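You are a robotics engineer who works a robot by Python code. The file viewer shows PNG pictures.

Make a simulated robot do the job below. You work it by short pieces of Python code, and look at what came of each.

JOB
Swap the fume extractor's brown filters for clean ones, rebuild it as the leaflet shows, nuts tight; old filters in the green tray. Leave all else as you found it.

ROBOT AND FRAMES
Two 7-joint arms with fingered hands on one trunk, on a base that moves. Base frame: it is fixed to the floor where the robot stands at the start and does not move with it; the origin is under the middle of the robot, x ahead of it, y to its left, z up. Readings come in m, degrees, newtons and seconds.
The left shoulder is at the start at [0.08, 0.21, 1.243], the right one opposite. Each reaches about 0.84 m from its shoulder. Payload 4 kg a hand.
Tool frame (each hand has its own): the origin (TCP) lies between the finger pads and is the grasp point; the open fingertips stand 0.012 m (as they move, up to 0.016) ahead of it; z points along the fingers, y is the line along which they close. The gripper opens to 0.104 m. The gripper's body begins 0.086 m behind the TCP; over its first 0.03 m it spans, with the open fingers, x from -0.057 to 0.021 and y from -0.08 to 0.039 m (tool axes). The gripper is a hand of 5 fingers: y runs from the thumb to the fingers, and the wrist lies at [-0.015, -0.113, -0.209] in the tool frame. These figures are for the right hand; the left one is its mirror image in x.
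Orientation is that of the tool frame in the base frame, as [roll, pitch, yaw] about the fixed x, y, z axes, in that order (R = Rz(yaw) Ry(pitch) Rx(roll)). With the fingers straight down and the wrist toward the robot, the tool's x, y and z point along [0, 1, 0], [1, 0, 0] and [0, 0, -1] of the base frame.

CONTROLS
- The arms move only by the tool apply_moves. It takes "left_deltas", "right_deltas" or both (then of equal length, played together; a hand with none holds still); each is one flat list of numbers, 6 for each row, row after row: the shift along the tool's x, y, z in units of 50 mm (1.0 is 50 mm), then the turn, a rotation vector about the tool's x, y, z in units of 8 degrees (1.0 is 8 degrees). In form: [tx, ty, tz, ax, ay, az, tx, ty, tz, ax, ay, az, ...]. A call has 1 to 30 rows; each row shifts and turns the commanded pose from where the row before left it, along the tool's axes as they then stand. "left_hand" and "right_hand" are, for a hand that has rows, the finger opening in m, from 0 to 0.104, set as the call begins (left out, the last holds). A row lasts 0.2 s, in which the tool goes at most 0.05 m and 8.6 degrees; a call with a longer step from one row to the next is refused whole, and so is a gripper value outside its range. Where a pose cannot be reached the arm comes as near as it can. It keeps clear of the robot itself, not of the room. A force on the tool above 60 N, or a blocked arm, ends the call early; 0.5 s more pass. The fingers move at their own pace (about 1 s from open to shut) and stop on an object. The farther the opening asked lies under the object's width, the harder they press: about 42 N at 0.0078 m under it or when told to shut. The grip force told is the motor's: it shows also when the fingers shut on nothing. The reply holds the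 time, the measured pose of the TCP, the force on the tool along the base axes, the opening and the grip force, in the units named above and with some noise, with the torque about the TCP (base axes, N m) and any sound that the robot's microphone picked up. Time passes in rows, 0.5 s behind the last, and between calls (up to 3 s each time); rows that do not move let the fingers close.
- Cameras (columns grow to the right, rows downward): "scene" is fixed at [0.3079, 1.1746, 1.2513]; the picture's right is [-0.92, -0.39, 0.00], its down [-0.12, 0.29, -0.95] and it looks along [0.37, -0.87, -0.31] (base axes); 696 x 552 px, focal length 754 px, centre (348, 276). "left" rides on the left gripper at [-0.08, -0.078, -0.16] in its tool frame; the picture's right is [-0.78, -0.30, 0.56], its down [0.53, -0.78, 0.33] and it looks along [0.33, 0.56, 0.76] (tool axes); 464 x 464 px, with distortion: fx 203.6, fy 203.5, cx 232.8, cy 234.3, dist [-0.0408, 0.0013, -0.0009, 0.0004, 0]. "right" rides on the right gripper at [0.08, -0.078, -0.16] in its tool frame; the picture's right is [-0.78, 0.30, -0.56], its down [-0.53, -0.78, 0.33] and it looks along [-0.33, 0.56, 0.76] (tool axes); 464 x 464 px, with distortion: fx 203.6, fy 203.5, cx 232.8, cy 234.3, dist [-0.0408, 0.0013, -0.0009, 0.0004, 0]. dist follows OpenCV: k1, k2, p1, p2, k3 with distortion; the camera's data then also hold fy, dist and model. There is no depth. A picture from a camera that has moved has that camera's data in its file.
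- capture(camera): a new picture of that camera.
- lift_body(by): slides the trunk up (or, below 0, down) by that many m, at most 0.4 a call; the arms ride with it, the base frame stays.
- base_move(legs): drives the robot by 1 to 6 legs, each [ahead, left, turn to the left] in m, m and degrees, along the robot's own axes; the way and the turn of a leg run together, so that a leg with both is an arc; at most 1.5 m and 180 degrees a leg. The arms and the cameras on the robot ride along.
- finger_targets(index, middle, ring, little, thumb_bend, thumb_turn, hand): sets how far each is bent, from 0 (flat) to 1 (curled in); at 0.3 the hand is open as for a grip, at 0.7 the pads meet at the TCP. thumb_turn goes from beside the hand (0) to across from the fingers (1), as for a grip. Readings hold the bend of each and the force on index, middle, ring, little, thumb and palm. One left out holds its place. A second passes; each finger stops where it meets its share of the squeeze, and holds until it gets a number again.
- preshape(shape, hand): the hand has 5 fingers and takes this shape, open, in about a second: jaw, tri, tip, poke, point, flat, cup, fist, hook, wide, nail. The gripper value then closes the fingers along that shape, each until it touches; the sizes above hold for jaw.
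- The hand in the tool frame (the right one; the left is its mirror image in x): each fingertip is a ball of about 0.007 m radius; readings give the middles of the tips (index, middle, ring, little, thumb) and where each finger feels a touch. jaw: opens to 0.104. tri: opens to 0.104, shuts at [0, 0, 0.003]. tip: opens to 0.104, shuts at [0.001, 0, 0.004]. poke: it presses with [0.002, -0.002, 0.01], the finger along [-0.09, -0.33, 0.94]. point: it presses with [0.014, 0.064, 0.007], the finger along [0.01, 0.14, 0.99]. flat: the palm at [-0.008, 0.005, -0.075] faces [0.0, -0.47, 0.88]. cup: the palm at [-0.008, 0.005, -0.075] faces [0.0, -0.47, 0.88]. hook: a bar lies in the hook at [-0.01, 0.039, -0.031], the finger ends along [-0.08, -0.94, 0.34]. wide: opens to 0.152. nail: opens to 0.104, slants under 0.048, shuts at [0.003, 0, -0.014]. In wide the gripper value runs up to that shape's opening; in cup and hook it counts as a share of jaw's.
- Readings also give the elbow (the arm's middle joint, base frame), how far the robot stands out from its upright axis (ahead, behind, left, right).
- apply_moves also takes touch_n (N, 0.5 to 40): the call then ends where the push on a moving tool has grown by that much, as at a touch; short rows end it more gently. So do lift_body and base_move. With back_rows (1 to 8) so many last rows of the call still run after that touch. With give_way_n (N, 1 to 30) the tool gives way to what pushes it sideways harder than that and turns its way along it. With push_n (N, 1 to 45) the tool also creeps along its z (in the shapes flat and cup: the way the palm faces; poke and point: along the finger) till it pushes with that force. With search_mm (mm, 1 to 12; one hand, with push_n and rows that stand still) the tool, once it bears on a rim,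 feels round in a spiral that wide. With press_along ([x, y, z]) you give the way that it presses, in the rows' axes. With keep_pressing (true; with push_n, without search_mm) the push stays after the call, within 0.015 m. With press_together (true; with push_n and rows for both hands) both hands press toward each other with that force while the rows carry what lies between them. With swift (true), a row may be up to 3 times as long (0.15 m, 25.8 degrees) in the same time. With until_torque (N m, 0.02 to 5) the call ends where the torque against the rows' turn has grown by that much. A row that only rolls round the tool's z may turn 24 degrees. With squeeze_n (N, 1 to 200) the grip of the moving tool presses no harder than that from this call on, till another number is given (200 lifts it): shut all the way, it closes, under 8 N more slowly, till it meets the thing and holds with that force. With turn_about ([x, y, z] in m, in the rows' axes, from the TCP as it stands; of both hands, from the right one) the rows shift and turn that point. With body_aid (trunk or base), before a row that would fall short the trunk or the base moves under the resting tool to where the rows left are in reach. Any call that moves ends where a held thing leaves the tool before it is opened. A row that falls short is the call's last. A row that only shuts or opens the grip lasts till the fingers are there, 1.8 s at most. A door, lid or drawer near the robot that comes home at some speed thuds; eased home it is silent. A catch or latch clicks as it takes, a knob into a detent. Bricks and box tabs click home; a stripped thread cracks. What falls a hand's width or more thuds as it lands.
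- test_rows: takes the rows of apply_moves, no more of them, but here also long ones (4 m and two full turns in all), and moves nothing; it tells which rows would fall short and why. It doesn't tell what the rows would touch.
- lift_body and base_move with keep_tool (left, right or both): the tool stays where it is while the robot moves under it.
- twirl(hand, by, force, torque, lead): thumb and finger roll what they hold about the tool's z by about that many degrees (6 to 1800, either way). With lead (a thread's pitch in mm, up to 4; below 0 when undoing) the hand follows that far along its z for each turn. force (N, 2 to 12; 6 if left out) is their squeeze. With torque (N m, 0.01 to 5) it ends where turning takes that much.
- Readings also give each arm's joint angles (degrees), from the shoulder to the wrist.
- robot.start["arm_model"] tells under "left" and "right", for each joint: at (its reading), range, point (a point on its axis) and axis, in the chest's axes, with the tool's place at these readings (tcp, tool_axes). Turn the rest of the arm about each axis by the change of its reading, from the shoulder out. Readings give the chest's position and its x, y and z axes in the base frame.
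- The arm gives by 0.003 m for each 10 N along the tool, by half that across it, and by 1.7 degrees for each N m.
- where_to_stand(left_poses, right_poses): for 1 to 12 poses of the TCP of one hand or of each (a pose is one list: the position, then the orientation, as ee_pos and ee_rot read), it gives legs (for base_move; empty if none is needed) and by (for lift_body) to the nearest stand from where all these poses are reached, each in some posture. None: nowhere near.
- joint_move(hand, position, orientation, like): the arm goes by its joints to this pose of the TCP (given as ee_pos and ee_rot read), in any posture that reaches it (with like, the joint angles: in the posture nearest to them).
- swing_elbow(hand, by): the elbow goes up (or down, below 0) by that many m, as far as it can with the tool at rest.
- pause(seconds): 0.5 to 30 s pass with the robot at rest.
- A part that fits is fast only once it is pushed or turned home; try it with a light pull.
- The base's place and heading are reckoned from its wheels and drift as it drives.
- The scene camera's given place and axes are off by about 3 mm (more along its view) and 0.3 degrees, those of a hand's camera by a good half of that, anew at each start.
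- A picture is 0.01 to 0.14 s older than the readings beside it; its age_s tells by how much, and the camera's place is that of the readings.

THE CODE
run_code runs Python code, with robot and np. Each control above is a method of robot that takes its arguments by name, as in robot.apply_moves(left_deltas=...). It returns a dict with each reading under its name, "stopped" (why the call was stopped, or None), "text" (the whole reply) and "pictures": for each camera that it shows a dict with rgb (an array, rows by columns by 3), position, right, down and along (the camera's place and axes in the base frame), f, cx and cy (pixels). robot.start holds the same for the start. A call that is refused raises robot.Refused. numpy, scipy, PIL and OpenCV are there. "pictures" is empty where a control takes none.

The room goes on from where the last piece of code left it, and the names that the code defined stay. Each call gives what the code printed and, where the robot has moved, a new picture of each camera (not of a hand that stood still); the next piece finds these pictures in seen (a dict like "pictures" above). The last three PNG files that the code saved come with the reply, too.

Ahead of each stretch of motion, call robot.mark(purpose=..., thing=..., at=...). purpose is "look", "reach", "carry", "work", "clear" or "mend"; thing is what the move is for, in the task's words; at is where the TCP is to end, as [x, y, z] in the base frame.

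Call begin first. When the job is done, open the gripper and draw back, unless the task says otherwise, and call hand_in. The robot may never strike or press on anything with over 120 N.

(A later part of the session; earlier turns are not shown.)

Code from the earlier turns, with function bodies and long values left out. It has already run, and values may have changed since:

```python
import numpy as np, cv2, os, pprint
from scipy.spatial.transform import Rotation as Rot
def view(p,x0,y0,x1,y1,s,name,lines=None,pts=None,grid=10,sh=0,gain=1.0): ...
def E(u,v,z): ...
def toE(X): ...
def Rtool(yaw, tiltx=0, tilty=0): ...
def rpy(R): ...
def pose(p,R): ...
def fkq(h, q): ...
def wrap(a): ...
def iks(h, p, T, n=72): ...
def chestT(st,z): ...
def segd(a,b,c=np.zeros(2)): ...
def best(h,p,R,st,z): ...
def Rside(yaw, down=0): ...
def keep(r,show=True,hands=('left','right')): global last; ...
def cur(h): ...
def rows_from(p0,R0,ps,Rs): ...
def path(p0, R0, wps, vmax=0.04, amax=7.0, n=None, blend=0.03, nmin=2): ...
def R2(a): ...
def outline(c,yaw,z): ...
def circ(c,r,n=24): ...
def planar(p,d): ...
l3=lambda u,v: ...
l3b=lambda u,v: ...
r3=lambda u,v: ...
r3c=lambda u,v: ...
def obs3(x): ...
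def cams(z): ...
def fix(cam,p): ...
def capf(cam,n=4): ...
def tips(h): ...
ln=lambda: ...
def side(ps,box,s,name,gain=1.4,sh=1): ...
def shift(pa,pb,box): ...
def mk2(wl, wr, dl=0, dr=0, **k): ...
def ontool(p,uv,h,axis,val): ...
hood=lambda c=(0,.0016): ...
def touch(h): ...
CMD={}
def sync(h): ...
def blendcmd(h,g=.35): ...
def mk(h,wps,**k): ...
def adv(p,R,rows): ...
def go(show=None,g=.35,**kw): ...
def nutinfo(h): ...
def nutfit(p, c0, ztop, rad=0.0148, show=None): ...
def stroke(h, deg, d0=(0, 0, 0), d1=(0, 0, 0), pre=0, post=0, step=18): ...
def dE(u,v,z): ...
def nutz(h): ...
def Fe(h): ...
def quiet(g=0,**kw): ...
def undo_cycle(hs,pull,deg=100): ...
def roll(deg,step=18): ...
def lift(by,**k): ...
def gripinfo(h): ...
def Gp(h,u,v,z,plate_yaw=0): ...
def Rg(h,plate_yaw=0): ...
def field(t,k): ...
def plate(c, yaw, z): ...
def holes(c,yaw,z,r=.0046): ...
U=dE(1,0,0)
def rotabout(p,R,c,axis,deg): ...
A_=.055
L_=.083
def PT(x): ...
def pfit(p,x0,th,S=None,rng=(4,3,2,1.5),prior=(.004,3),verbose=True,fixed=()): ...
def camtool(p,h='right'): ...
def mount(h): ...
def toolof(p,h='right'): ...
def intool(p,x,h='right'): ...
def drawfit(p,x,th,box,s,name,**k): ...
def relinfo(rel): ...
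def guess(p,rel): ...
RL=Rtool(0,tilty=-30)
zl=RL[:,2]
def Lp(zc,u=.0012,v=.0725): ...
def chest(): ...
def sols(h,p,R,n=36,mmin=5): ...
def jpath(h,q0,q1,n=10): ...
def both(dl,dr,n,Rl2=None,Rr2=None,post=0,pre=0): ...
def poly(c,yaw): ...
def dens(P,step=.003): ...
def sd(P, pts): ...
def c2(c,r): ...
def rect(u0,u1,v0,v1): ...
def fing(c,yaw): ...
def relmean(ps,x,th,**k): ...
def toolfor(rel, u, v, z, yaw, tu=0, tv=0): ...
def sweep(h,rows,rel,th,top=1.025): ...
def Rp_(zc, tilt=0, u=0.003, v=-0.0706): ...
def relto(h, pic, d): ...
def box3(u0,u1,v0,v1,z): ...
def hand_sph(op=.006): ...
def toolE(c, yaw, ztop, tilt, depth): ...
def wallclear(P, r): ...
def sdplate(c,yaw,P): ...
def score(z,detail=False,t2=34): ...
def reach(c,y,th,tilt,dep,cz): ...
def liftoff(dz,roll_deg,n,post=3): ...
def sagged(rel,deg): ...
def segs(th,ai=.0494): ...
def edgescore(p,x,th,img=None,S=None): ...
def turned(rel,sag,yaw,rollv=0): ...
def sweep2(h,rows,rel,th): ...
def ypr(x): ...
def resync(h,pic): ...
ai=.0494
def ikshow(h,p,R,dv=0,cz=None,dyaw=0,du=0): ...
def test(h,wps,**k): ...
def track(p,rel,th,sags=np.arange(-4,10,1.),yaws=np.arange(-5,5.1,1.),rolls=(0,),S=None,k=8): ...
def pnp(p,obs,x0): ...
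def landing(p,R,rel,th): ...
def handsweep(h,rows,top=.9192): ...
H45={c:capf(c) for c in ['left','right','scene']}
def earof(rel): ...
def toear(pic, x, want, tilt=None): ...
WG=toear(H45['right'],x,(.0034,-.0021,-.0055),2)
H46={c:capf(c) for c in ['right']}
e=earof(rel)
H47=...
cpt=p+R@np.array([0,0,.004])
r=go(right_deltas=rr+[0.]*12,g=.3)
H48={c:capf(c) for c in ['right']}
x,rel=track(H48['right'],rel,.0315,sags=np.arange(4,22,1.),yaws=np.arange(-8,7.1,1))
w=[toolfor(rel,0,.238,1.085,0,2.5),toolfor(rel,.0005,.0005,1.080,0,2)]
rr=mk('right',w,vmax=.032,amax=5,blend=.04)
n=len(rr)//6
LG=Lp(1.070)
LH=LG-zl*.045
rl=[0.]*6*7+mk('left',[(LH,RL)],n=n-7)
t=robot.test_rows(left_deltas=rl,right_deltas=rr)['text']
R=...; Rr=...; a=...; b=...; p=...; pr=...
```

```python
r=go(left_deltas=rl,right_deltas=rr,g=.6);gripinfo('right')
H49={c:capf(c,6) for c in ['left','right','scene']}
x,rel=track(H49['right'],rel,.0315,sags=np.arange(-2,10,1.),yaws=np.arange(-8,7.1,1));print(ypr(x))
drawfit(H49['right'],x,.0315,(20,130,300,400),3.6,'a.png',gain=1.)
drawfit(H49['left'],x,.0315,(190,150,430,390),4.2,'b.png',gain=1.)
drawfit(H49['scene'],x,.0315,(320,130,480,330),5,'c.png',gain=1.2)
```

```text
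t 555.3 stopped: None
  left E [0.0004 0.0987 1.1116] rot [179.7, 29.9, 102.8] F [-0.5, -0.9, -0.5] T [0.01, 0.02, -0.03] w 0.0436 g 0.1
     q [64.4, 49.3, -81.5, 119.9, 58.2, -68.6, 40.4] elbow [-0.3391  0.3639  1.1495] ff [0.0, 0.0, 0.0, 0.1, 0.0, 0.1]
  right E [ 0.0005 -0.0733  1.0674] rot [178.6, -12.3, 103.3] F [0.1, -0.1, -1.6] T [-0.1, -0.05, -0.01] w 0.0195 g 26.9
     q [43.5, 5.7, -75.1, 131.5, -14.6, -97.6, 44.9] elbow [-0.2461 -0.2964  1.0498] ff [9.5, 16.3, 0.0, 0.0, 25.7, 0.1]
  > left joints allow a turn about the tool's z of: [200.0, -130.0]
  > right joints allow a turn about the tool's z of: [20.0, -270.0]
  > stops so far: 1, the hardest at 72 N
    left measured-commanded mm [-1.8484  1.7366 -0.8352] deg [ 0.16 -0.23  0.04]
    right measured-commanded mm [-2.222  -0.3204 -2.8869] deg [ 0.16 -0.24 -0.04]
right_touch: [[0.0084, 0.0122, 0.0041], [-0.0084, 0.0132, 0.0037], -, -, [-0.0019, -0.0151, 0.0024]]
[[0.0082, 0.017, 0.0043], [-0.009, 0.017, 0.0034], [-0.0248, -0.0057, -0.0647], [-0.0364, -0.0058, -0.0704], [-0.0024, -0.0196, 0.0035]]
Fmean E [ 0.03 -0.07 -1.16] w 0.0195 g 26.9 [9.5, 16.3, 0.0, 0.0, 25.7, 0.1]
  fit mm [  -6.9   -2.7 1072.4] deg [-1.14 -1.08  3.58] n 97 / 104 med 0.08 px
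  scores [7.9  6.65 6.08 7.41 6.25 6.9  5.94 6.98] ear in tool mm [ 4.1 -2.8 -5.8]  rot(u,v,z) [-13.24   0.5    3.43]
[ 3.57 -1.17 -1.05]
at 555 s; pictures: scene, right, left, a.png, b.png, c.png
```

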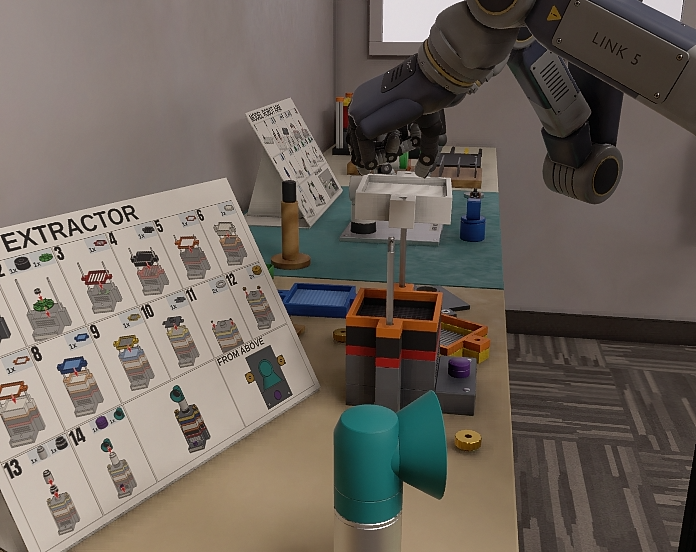

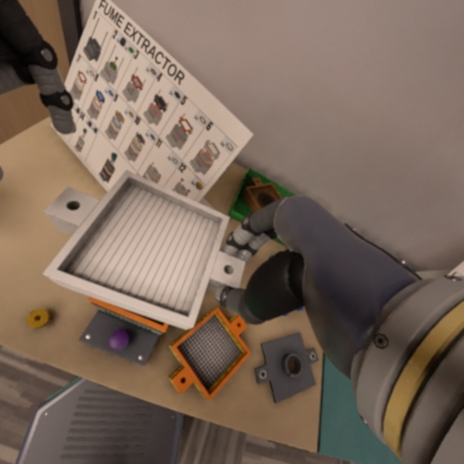

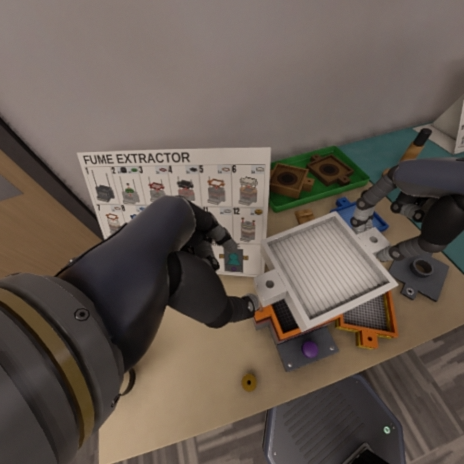

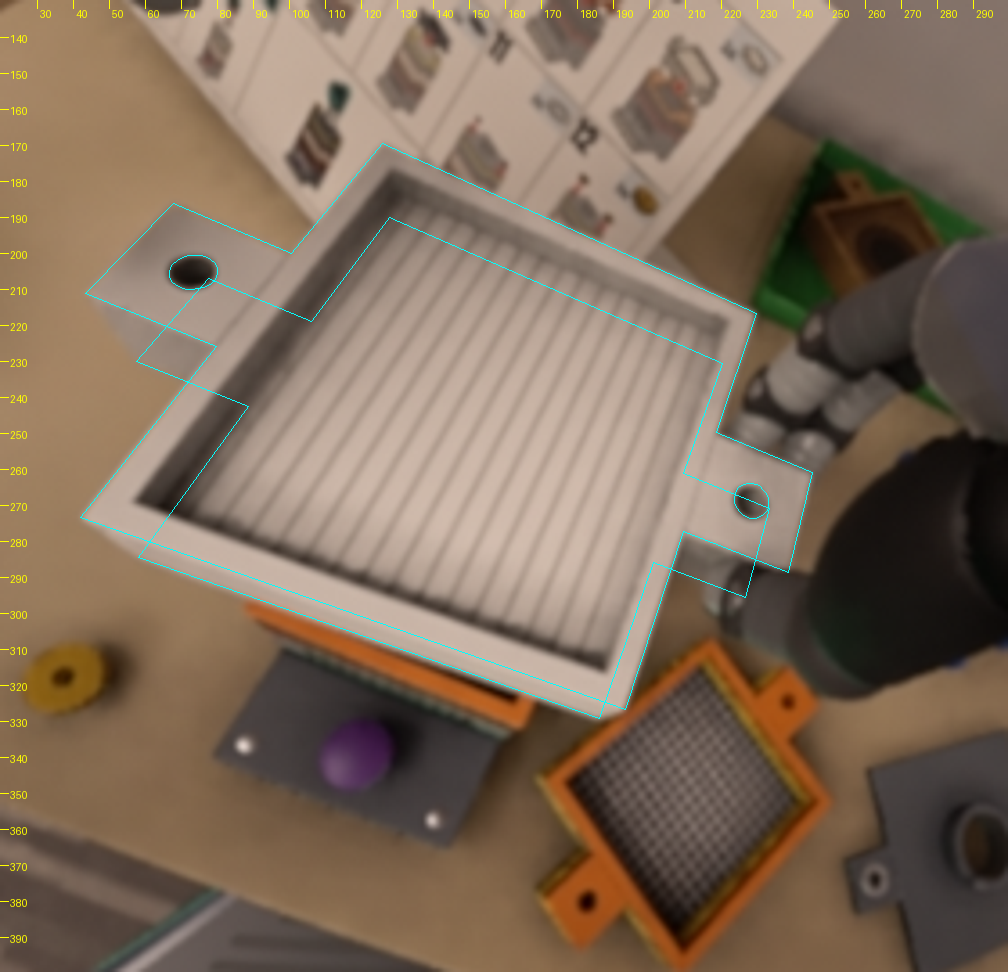

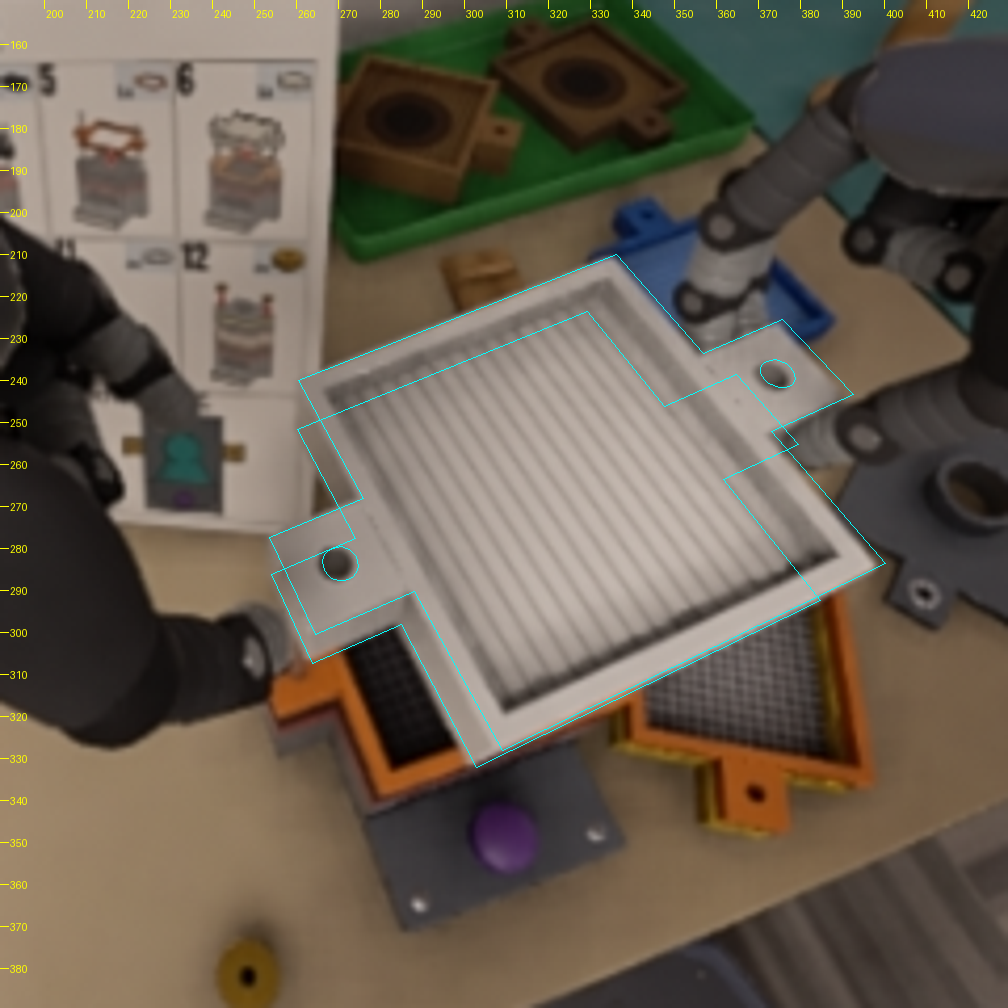

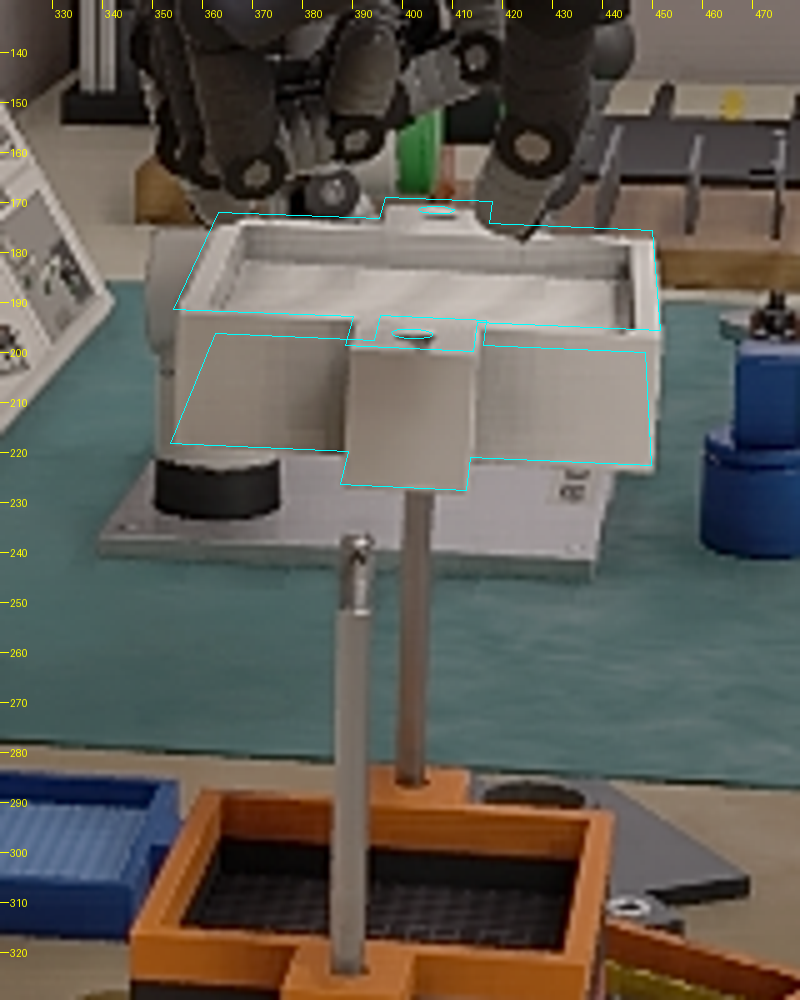

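```python
C0=np.array([.0003,.0004])
resync('right',H49['right']);resync('left',H49['left'])
tg=toolfor(rel,C0[0],C0[1],1.070,.5,0,0);LG=Lp(1.0595,v=.072)
rr=mk('right',[tg],n=4)+[0.]*12;rl=mk('left',[(LG,RL)],n=6)
r=go(left_deltas=rl,right_deltas=rr,left_hand=.052,g=.3)
H50={c:capf(c) for c in ['right']}
x,rel=track(H50['right'],rel,.0315,sags=np.arange(-2,5,1.),yaws=np.arange(-8,4.1,1));print(ypr(x))
def holesE(x,z=0):
    c,Rp=PT(x);return np.array([toE(c+Rp@np.array([0,s*.069,z])) for s in (1,-1)])
print((holesE(x)*1e3).round(1))
if abs(holesE(x)[0,0])<.007:
    r=go(left_deltas=[0.]*24,left_hand=0.,g=0);gripinfo('left');print(Fe('right'))
    H51={c:capf(c,6) for c in ['left','right','scene']}
    x,rel=track(H51['right'],rel,.0315,sags=np.arange(-2,3,1.),yaws=np.arange(-4,4.1,1));print(ypr(x));print((holesE(x,-.0315)*1e3).round(1))
    drawfit(H51['right'],x,.0315,(20,130,300,400),3.6,'a.png',gain=1.)
    drawfit(H51['scene'],x,.0315,(340,160,460,330),6,'c.png',gain=1.2)
```

```text
t 557.0 stopped: None
  left E [0.0031 0.0718 1.0624] rot [179.7, 30.0, 102.6] F [-0.2, 0.2, 0.2] T [0.0, 0.0, 0.0] w 0.0497 g 0.0
     q [65.2, 41.7, -90.5, 117.3, 47.8, -63.4, 39.6] elbow [-0.3482  0.3374  1.1219] ff [0.0, 0.0, 0.0, 0.0, 0.0, 0.1]
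  right E [ 0.0041 -0.0702  1.0653] rot [179.9, -13.7, 99.9] F [0.0, 0.0, -1.9] T [-0.1, -0.07, 0.03] w 0.0198 g 27.3
     q [40.8, 8.5, -73.6, 130.3, -13.1, -99.1, 50.7] elbow [-0.2351 -0.3021  1.0448] ff [10.5, 15.7, 0.0, 0.0, 26.1, 0.0]
  > left joints allow a turn about the tool's z of: [200.0, -130.0]
  > right joints allow a turn about the tool's z of: [20.0, -270.0]
  > stops so far: 1, the hardest at 72 N
    left measured-commanded mm [ 0.9112 -2.1602 -0.5641] deg [ 0.06 -0.25 -0.16]
    right measured-commanded mm [0.5052 1.2623 1.9023] deg [ 0.45  0.08 -0.08]
  fit mm [   4.     2.1 1071. ] deg [-1.44  0.03 -2.62] n 98 / 104 med 0.07 px
  scores [8.33 8.33 7.94 7.18 7.22 6.43 5.26 5.26] ear in tool mm [ 5.7 -3.  -5.9]  rot(u,v,z) [-15.03  -0.07   0.25]
[-2.62 -1.44 -0.  ]
[[   7.1   71.1 1069.3]
 [   0.8  -66.8 1072.7]]
at 557 s; pictures: scene, right, left
```

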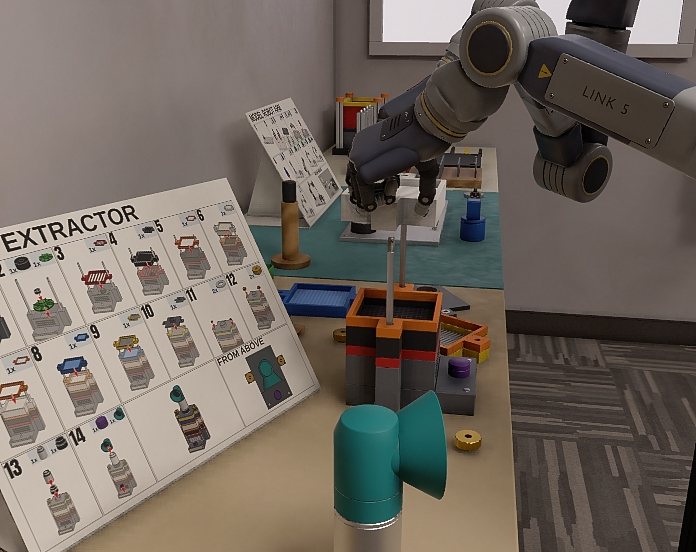

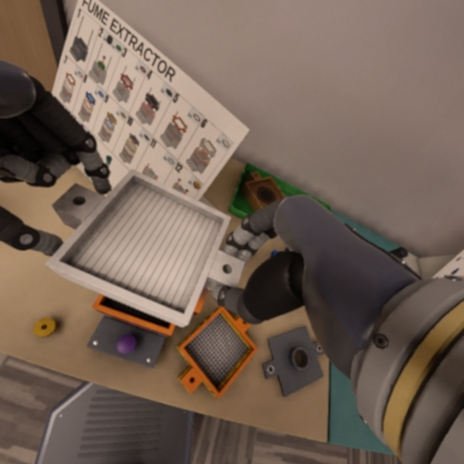

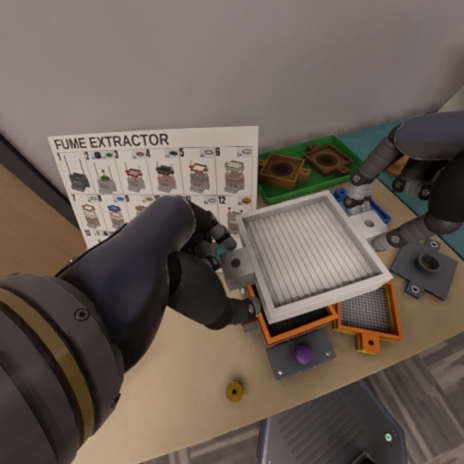

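```python
resync('right',H50['right']);p,R=CMD['right']
Q=Rot.from_euler('z',2.,degrees=True).as_matrix()
r=go(left_deltas=[0.]*30,right_deltas=mk('right',[(p+dE(-.0004,-.0016,0),Q@R)],n=2)+[0.]*18,left_hand=0.,g=0.2);gripinfo('left');gripinfo('right')
H51={c:capf(c,6) for c in ['left','right','scene']}
x,rel=track(H51['right'],rel,.0315,sags=np.arange(-2,3,1.),yaws=np.arange(-4,5.1,1));print(ypr(x));print((holesE(x,-.0315)*1e3).round(1))
drawfit(H51['left'],x,.0315,(190,150,430,390),4.2,'b.png',gain=1.)
drawfit(H51['scene'],x,.0315,(340,170,460,340),6,'c.png',gain=1.2)
```

```text
t 558.5 stopped: None
  left E [0.0033 0.0713 1.062 ] rot [179.7, 29.9, 102.6] F [1.2, -0.1, -0.3] T [-0.01, -0.04, -0.03] w 0.025 g 8.0
     q [65.1, 41.6, -90.5, 117.2, 47.7, -63.3, 39.7] elbow [-0.3482  0.3374  1.1219] ff [7.0, 0.1, 0.0, 0.1, 5.9, 0.0]
  right E [ 0.0035 -0.0714  1.066 ] rot [180.0, -13.2, 102.0] F [-1.1, -0.4, -1.7] T [-0.07, -0.03, 0.13] w 0.0198 g 26.9
     q [42.2, 8.1, -73.4, 130.5, -11.7, -98.4, 47.8] elbow [-0.2378 -0.3015  1.0503] ff [9.7, 15.5, 0.0, 0.0, 26.4, 0.0]
  > left joints allow a turn about the tool's z of: [200.0, -130.0]
  > right joints allow a turn about the tool's z of: [20.0, -260.0]
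  > stops so far: 1, the hardest at 72 N
    left measured-commanded mm [ 0.8185 -2.0665 -0.7949] deg [ 0.14 -0.16 -0.11]
    right measured-commanded mm [0.1267 0.9665 0.4667] deg [-0.41 -0.12  0.  ]
left_touch: [[-0.0019, 0.0126, 0.0035], -, -, -, [-0.0008, -0.0165, 0.0026]]
[[-0.0008, 0.0164, 0.0042], [0.0091, -0.004, -0.05], [0.0252, -0.0065, -0.0577], [0.0363, -0.0076, -0.064], [0.0001, -0.021, 0.0034]]
Fmean E [ 0.6  -0.24  0.12] w 0.025 g 8.0 [7.0, 0.1, 0.0, 0.1, 5.9, 0.0]
right_touch: [[0.0079, 0.0126, 0.0038], [-0.0103, 0.0132, 0.0021], -, -, [-0.0009, -0.0154, 0.0021]]
[[0.0082, 0.017, 0.0043], [-0.01, 0.0174, 0.0026], [-0.0248, -0.0057, -0.0647], [-0.0364, -0.0058, -0.0704], [-0.0014, -0.0193, 0.0031]]
Fmean E [-0.88  0.18 -1.23] w 0.0198 g 26.9 [9.7, 15.5, 0.0, 0.0, 26.4, 0.0]
  fit mm [   1.7    0.2 1071.6] deg [-1.09  0.3   0.57] n 96 / 104 med 0.07 px
  scores [8.2  8.18 8.21 6.88 6.91 7.11 5.28 5.05] ear in tool mm [ 4.8 -3.  -5.7]  rot(u,v,z) [-14.41   0.41   1.47]
[ 0.57 -1.09  0.31]
[[   0.8   68.5 1038.8]
 [   2.2  -69.4 1041.4]]
at 558 s; pictures: scene, left, b.png, c.png
```

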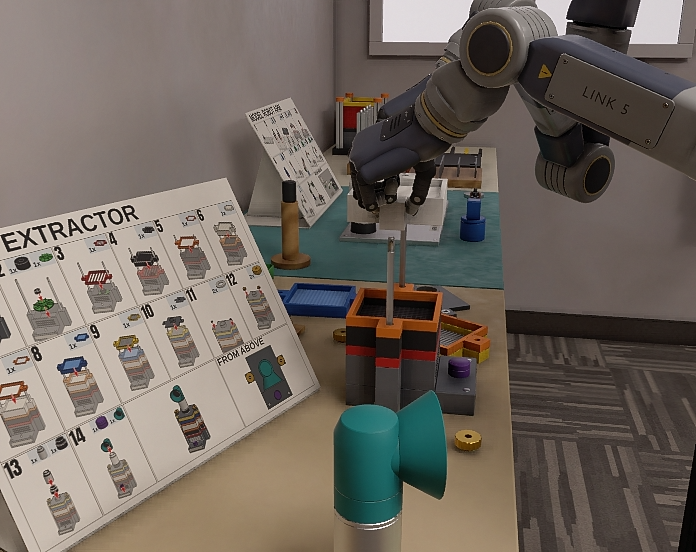

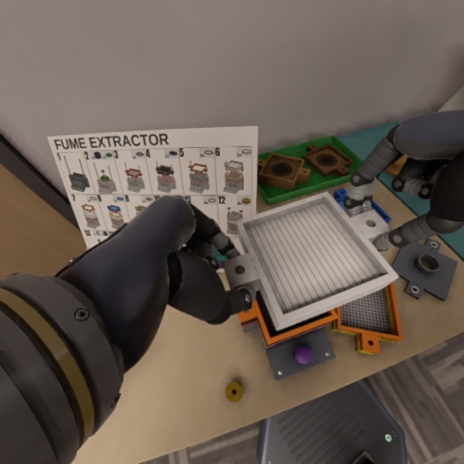

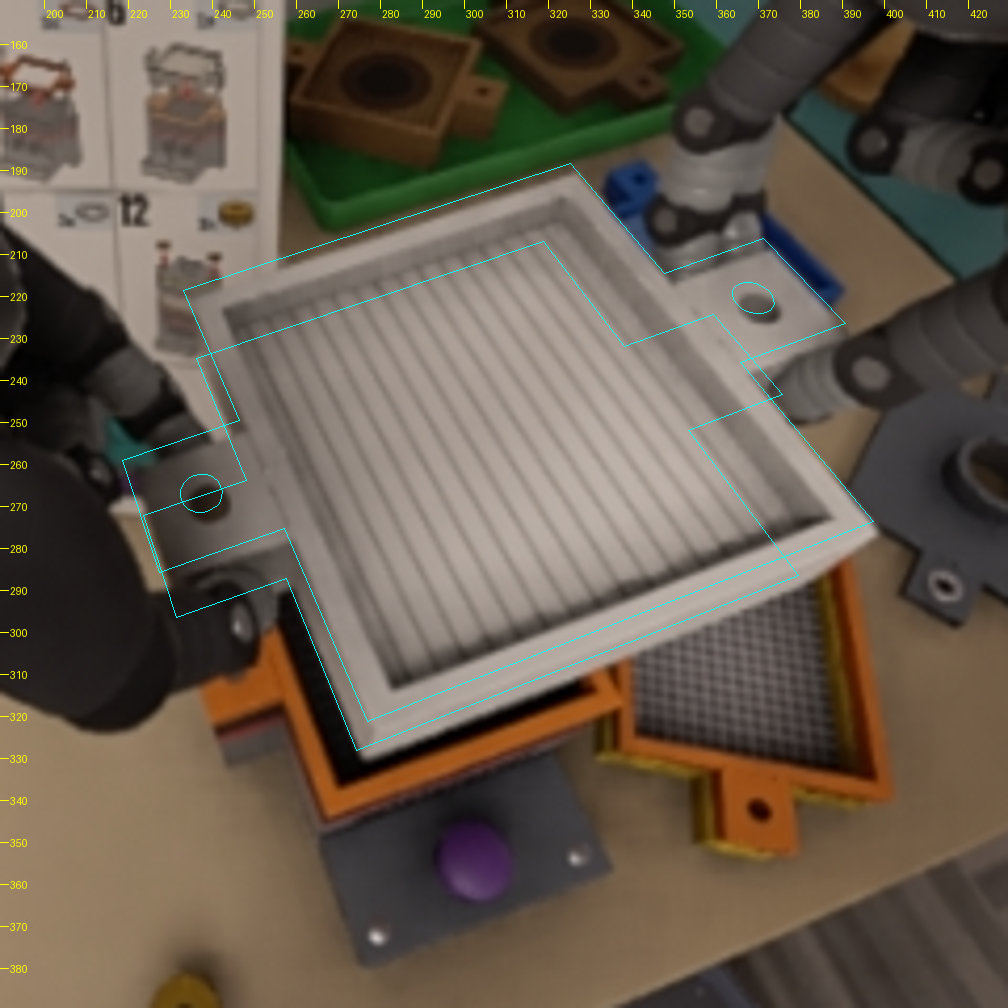

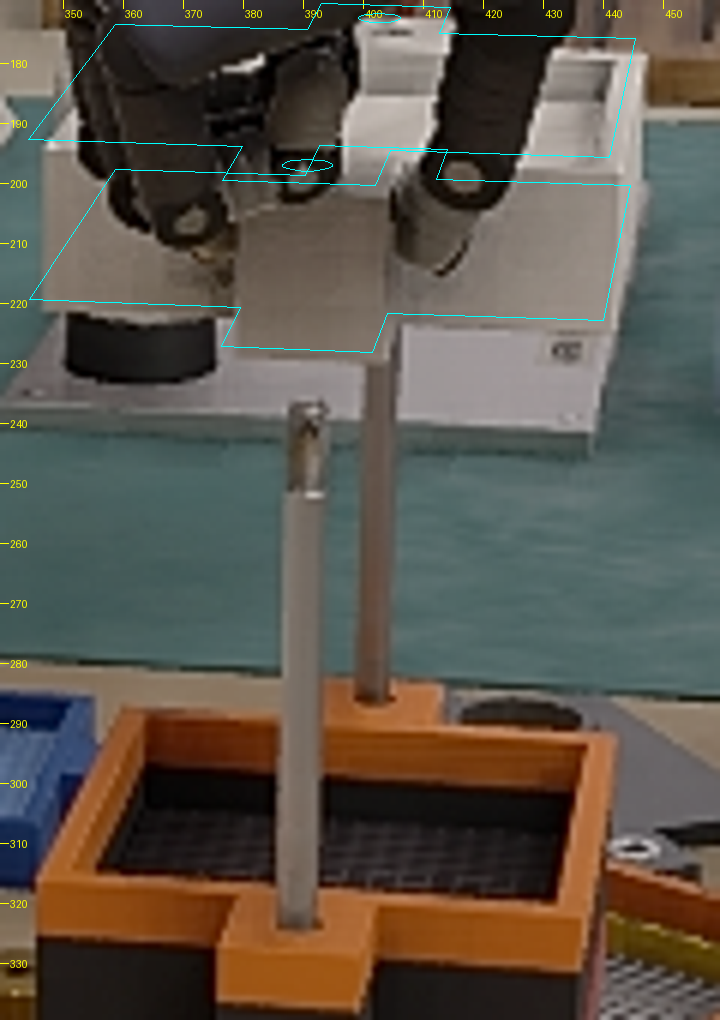

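```python
def segsL(th):  # for the left camera
    return [((A_,-.050,0),(A_,.035,0)),((.051,-A_,0),(.03,-A_,0)),((.011,-L_,0),(-.011,-L_,0)),((-.03,-A_,0),(-.051,-A_,0)),((-ai,.044,0),(-ai,-.044,0)),((-A_,.05,-th),(-A_,-.03,-th)),((.045,ai,0),(-.045,ai,0))]
def segsS(th):  # for the scene camera: lower edge of the left side and ear, upright edges, front side
    return [((.052,A_,-th),(.022,A_,-th)),((-.02,A_,-th),(-.052,A_,-th)),((.012,L_,-th),(-.012,L_,-th)),((A_,A_,-th+.001),(A_,A_,-th+min(.016,th-.002))),((-A_,.05,-th),(-A_,-.05,-th)),((-A_,-A_,-th+.002),(-A_,-A_,-.002)),((-.03,-A_,0),(-.053,-A_,0))]
SO_L=[((-ai,.04,0),(-ai,-.02,0)),((-A_,.05,0),(-A_,-.04,0)),((-.045,ai,0),(-.01,ai,0)),((-.052,A_,0),(-.03,A_,0))]
def report(H,x,th,ztop,SO_R=None):
    print('white/held, right cam',end='');xr=pfit(H['right'],x,th,rng=(1.5,1))
    print('held, left cam ',end='');xl=pfit(H['left'],x+[-.001,0,-.001,0,0,0],th,S=segsL(th),rng=(3,2,1.5,1))
    print('stack, left cam',end='');sl=pfit(H['left'],(0,0,ztop,0,0,0),.01,S=SO_L,fixed=(2,3,4,5),rng=(2.5,1.5,1))
    print('held, scene    ',end='');xs=pfit(H['scene'],np.r_[xl[0],(xl[1]+xr[1])/2,xl[2:]],th,S=segsS(th),fixed=(1,),rng=(2.5,1.5,1),prior=(.004,.5))
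    return xr,xl,sl,xs
xr,xl,sl,xs=report(H51,x,.0315,.9192)
drawfit(H51['left'],xl,.0315,(190,150,430,390),4.2,'a.png')
view(H51['left'],225,285,345,385,8,'b.png',lines=[plate(sl[:2],0,.9192)],sh=1)
drawfit(H51['scene'],xs,.0315,(340,170,460,260),9,'c.png',gain=1.2,pts=[E(.0003,.0694,1.0245),E(.0003,.0694,1.005),E(.0003,-.0686,.99),E(.0003,-.0686,1.005)])
```

```text
white/held, right cam  fit mm [   1.7    0.1 1071.6] deg [-1.07  0.3   0.56] n 96 / 104 med 0.11 px
held, left cam   fit mm [  -0.5   -0.8 1070.4] deg [-0.79  0.72  0.59] n 130 / 132 med 0.12 px
stack, left cam  fit mm [ -0.9  -0.6 919.2] deg [ 0.  0. -0.] n 68 / 68 med 0.37 px
held, scene      fit mm [  -0.7   -0.3 1068.5] deg [-0.61  0.72  0.61] n 80 / 82 med 0.25 px
at 558 s; pictures: a.png, b.png, c.png
```

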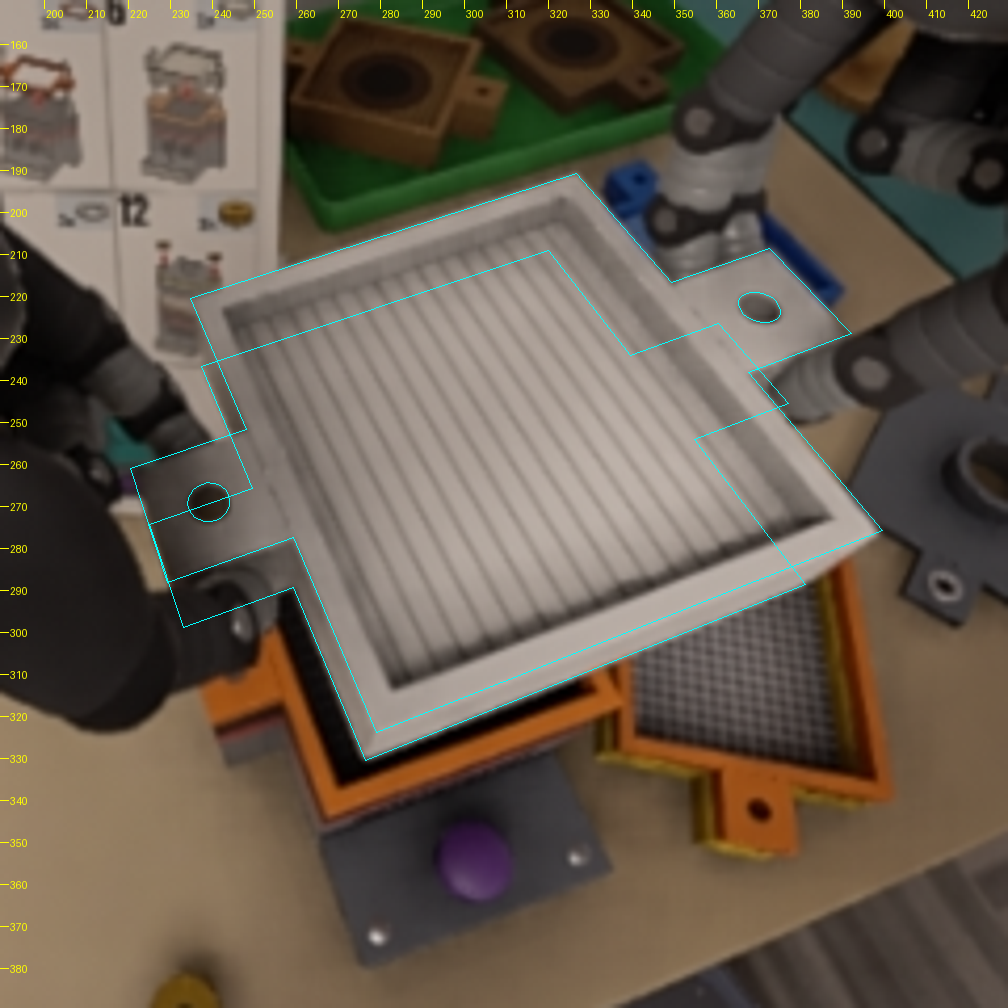

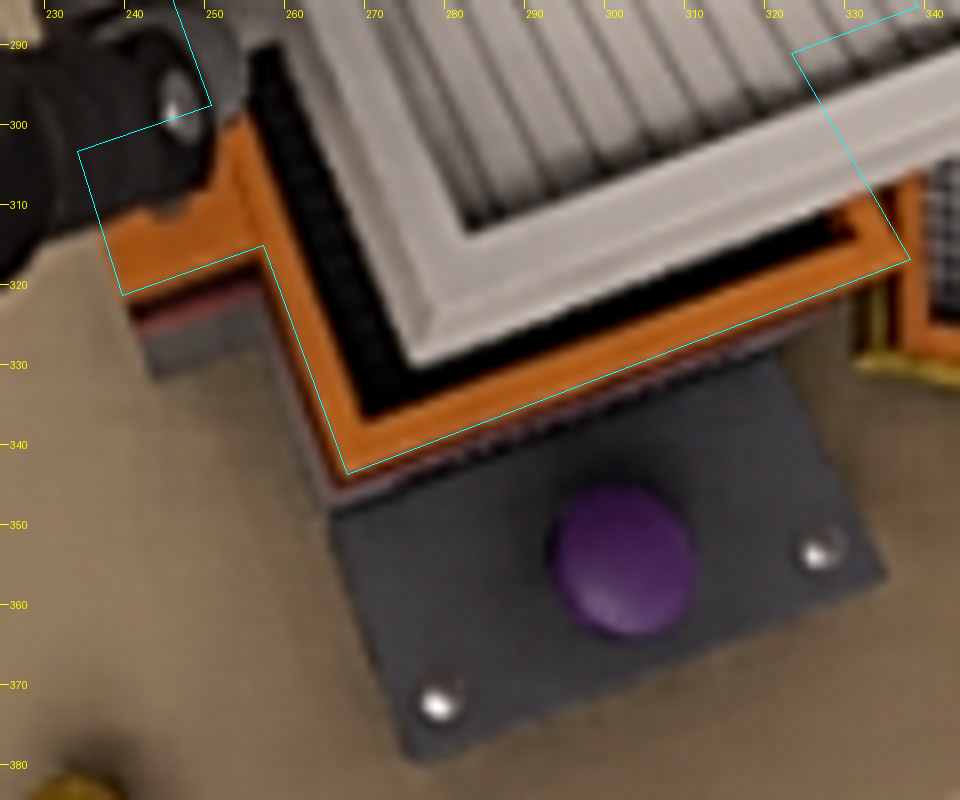

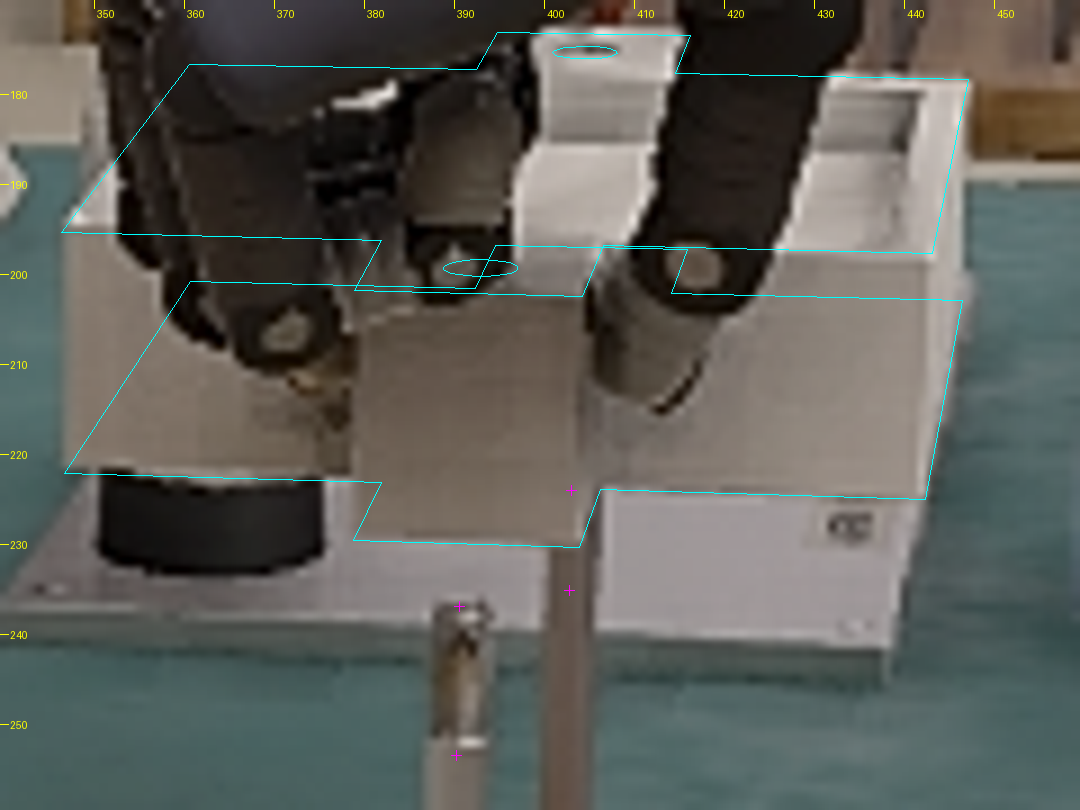

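```python
resync('right',H51['right']);resync('left',H51['left'])
r=go(**both(dE(.0017,.0003,-.0062),dE(.0006,.0003,-.008),3,post=2),g=0);print(Fe('left'),Fe('right'))
H52={c:capf(c,6) for c in ['left','right','scene']}
xr,xl,sl,xs=report(H52,xr+[0,0,-.007,.7,0,-.4],.0315,.9192)
def bottoms(xs,th): return (holesE(xs,-th)*1e3).round(1).tolist()
print('scene',bottoms(xs,.0315),'left',bottoms(xl,.0315),'right',bottoms(xr,.0315))
drawfit(H52['scene'],xs,.0315,(340,170,460,260),9,'c.png',gain=1.2,pts=[E(.0003,.0694,1.0245),E(.0003,.0694,1.005),E(.0003,-.0686,.99),E(.0003,-.0686,1.005)])
```

```text
t 559.8 stopped: None
  left E [0.0039 0.0738 1.056 ] rot [179.8, 29.9, 102.7] F [0.8, -1.4, -0.2] T [-0.01, 0.02, -0.04] w 0.0238 g 8.3
     q [65.8, 41.7, -91.9, 116.2, 47.6, -61.7, 39.0] elbow [-0.3511  0.3374  1.1237] ff [7.2, 0.0, 0.1, 0.0, 6.3, 0.0]
  right E [ 0.0054 -0.0717  1.0559] rot [179.9, -13.3, 102.0] F [-1.7, 1.6, -1.8] T [-0.06, -0.06, 0.13] w 0.0197 g 27.0
     q [45.0, 3.3, -74.1, 129.4, -14.3, -94.7, 44.0] elbow [-0.2616 -0.289   1.0473] ff [10.6, 14.4, 0.1, 0.1, 26.0, 0.1]
  > left joints allow a turn about the tool's z of: [200.0, -130.0]
  > right joints allow a turn about the tool's z of: [20.0, -260.0]
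  > stops so far: 1, the hardest at 72 N
    left measured-commanded mm [-0.17    2.1745  0.3719] deg [0.04 0.05 0.09]
    right measured-commanded mm [ 0.0766 -0.0735 -2.2952] deg [ 0.05 -0.13 -0.01]
[ 0.8611 -1.9723  0.05  ] [-0.7075  2.0602 -1.23  ]
white/held, right cam  fit mm [   2.3    0.3 1061.9] deg [-0.44  0.72  0.31] n 98 / 104 med 0.07 px
held, left cam   fit mm [   2.9    0.  1063.7] deg [0.03 0.98 0.39] n 132 / 132 med 0.12 px
stack, left cam  fit mm [  0.6  -0.9 919.2] deg [ 0.  0. -0.] n 68 / 68 med 0.38 px
held, scene      fit mm [   0.4    0.2 1061. ] deg [-0.34  0.39 -0.25] n 71 / 82 med 0.18 px
scene [[0.5, 69.0, 1029.1], [-0.1, -69.0, 1029.9]] left [[1.9, 69.0, 1032.2], [2.8, -68.9, 1032.1]] right [[1.5, 69.1, 1029.9], [2.3, -68.9, 1030.9]]
at 560 s; pictures: scene, right, left, c.png
```

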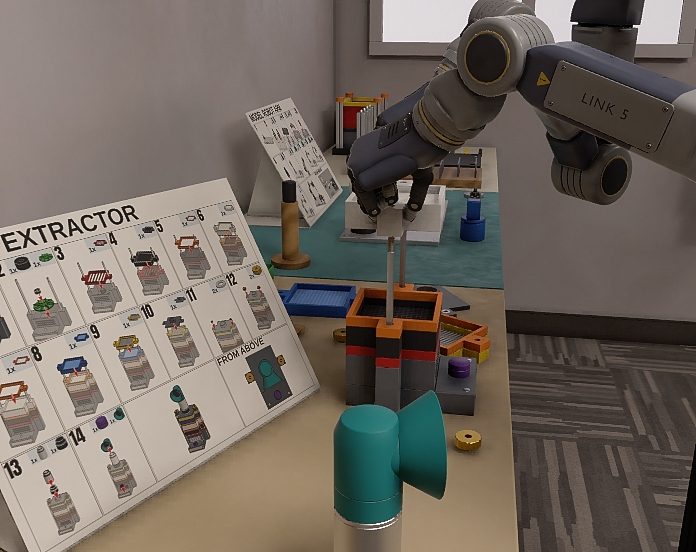

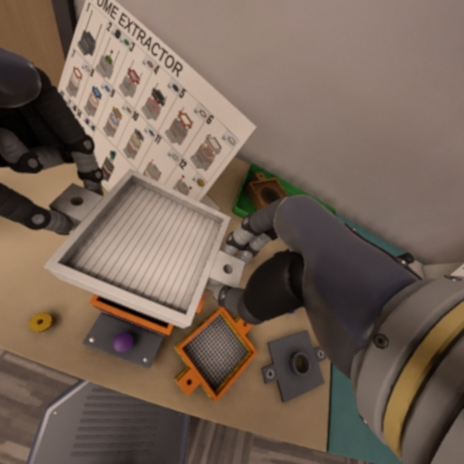

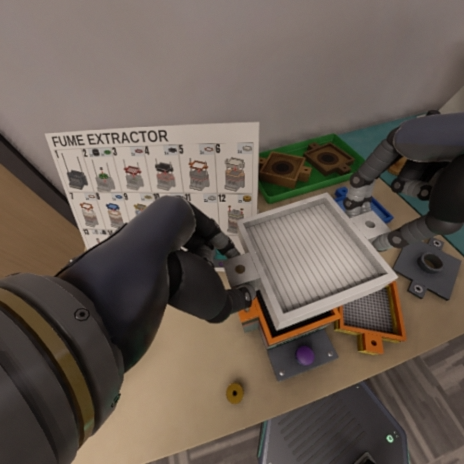

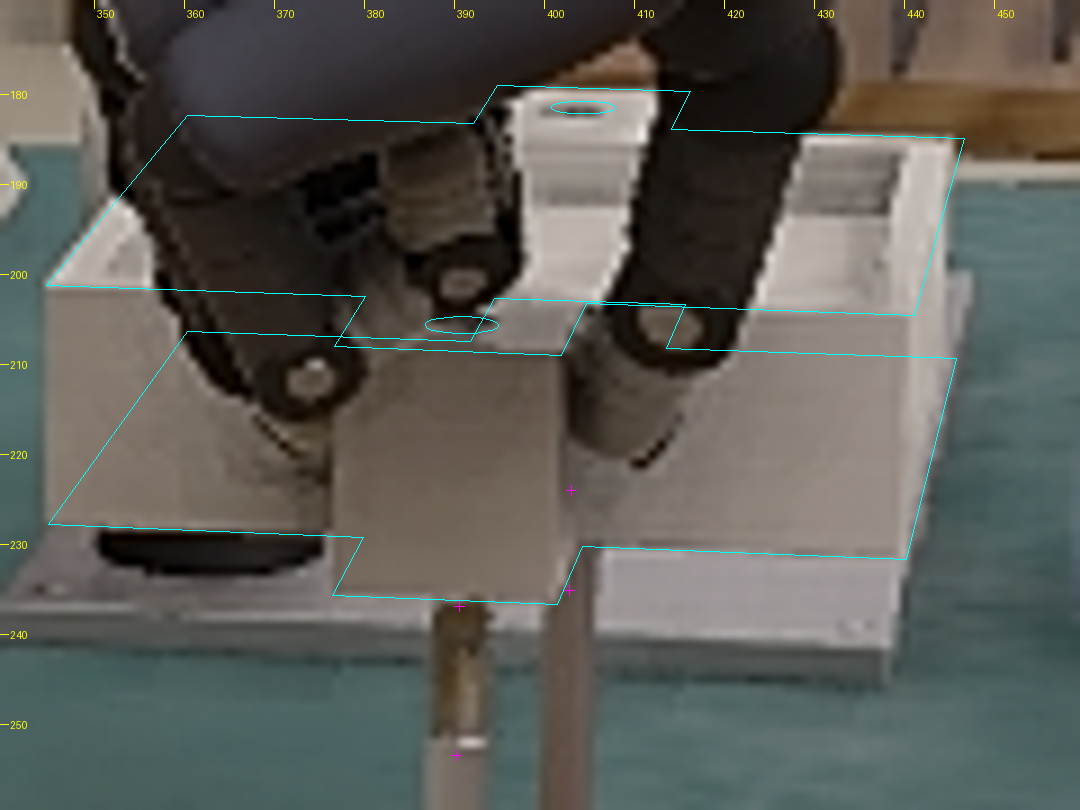

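```python
robot.mark(purpose='carry',thing='the clean white filter, onto the rods',at=list(E(.002,-.072,.946)))
def down2(d,n,tl=(0,0,0),tr=(0,0,0),post=2,roll_r=0):
    # both hands down by d; the trims tl, tr (E axes) ride in the first row
    pl,Rl=CMD['left'];pr,Rr=CMD['right'];f=np.arange(1,n+1)/n
    L=[pl+dE(*tl)+[0,0,-d*a] for a in f];P=[];Q=[]
    for a in f:
        q,S=rotabout(pr,Rr,pr+Rr@np.array([0,0,.004]),U,roll_r*a);P.append(q+dE(*tr)+[0,0,-d*a]);Q.append(S)
    return dict(left_deltas=rows_from(pl,Rl,L,[Rl]*n)+[0.]*6*post,right_deltas=rows_from(pr,Rr,P,Q)+[0.]*6*post)
r=go(**down2(.014,7,(-.0004,-.0006,.0004),(-.0008,-.0002,0)),touch_n=4,g=0);print(Fe('left'),Fe('right'))
H53={c:capf(c,4) for c in ['left','right','scene']}
dz=cur('right')[0][2]-1.0559
xr=pfit(H53['right'],xr+[0,0,dz,0,0,0],.0315,rng=(2,1.5,1));print(relinfo(intool(H53['right'],xr)))
drawfit(H53['scene'],xs+[0,0,dz,0,0,0],.0315,(340,180,460,270),9,'c.png',gain=1.2)
```

```text
t 561.8 stopped: None
  left E [0.0053 0.0712 1.0421] rot [179.7, 29.9, 102.6] F [0.1, 0.0, 0.1] T [0.0, 0.06, 0.01] w 0.0238 g 8.1
     q [67.2, 40.2, -94.3, 114.9, 46.4, -59.9, 37.6] elbow [-0.3562  0.334   1.118 ] ff [6.8, 0.0, 0.0, 0.1, 6.9, 0.0]
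  right E [ 0.0024 -0.0717  1.042 ] rot [180.0, -13.2, 101.9] F [-1.1, -0.5, -1.0] T [-0.05, -0.02, 0.1] w 0.0197 g 27.3
     q [46.1, -6.1, -71.4, 128.4, -19.1, -88.8, 36.8] elbow [-0.3034 -0.262   1.0507] ff [11.3, 14.3, 0.1, 0.1, 26.1, 0.0]
  > left joints allow a turn about the tool's z of: [200.0, -130.0]
  > right joints allow a turn about the tool's z of: [0.0, -260.0]
  > stops so far: 1, the hardest at 72 N
    left measured-commanded mm [1.6879 0.1832 0.0719] deg [ 0.06 -0.03  0.04]
    right measured-commanded mm [-2.1065  0.0922 -2.1952] deg [-0.07 -0.05 -0.08]
[ 1.0208 -0.47    0.11  ] [-0.5507 -0.12   -1.48  ]
  fit mm [   1.3    1.  1048.4] deg [-0.46  0.6  -0.57] n 99 / 104 med 0.12 px
ear in tool mm [ 4.9 -2.7 -5.6]  rot(u,v,z) [-13.77   0.6    0.44]
at 562 s; pictures: scene, right, left, c.png
```

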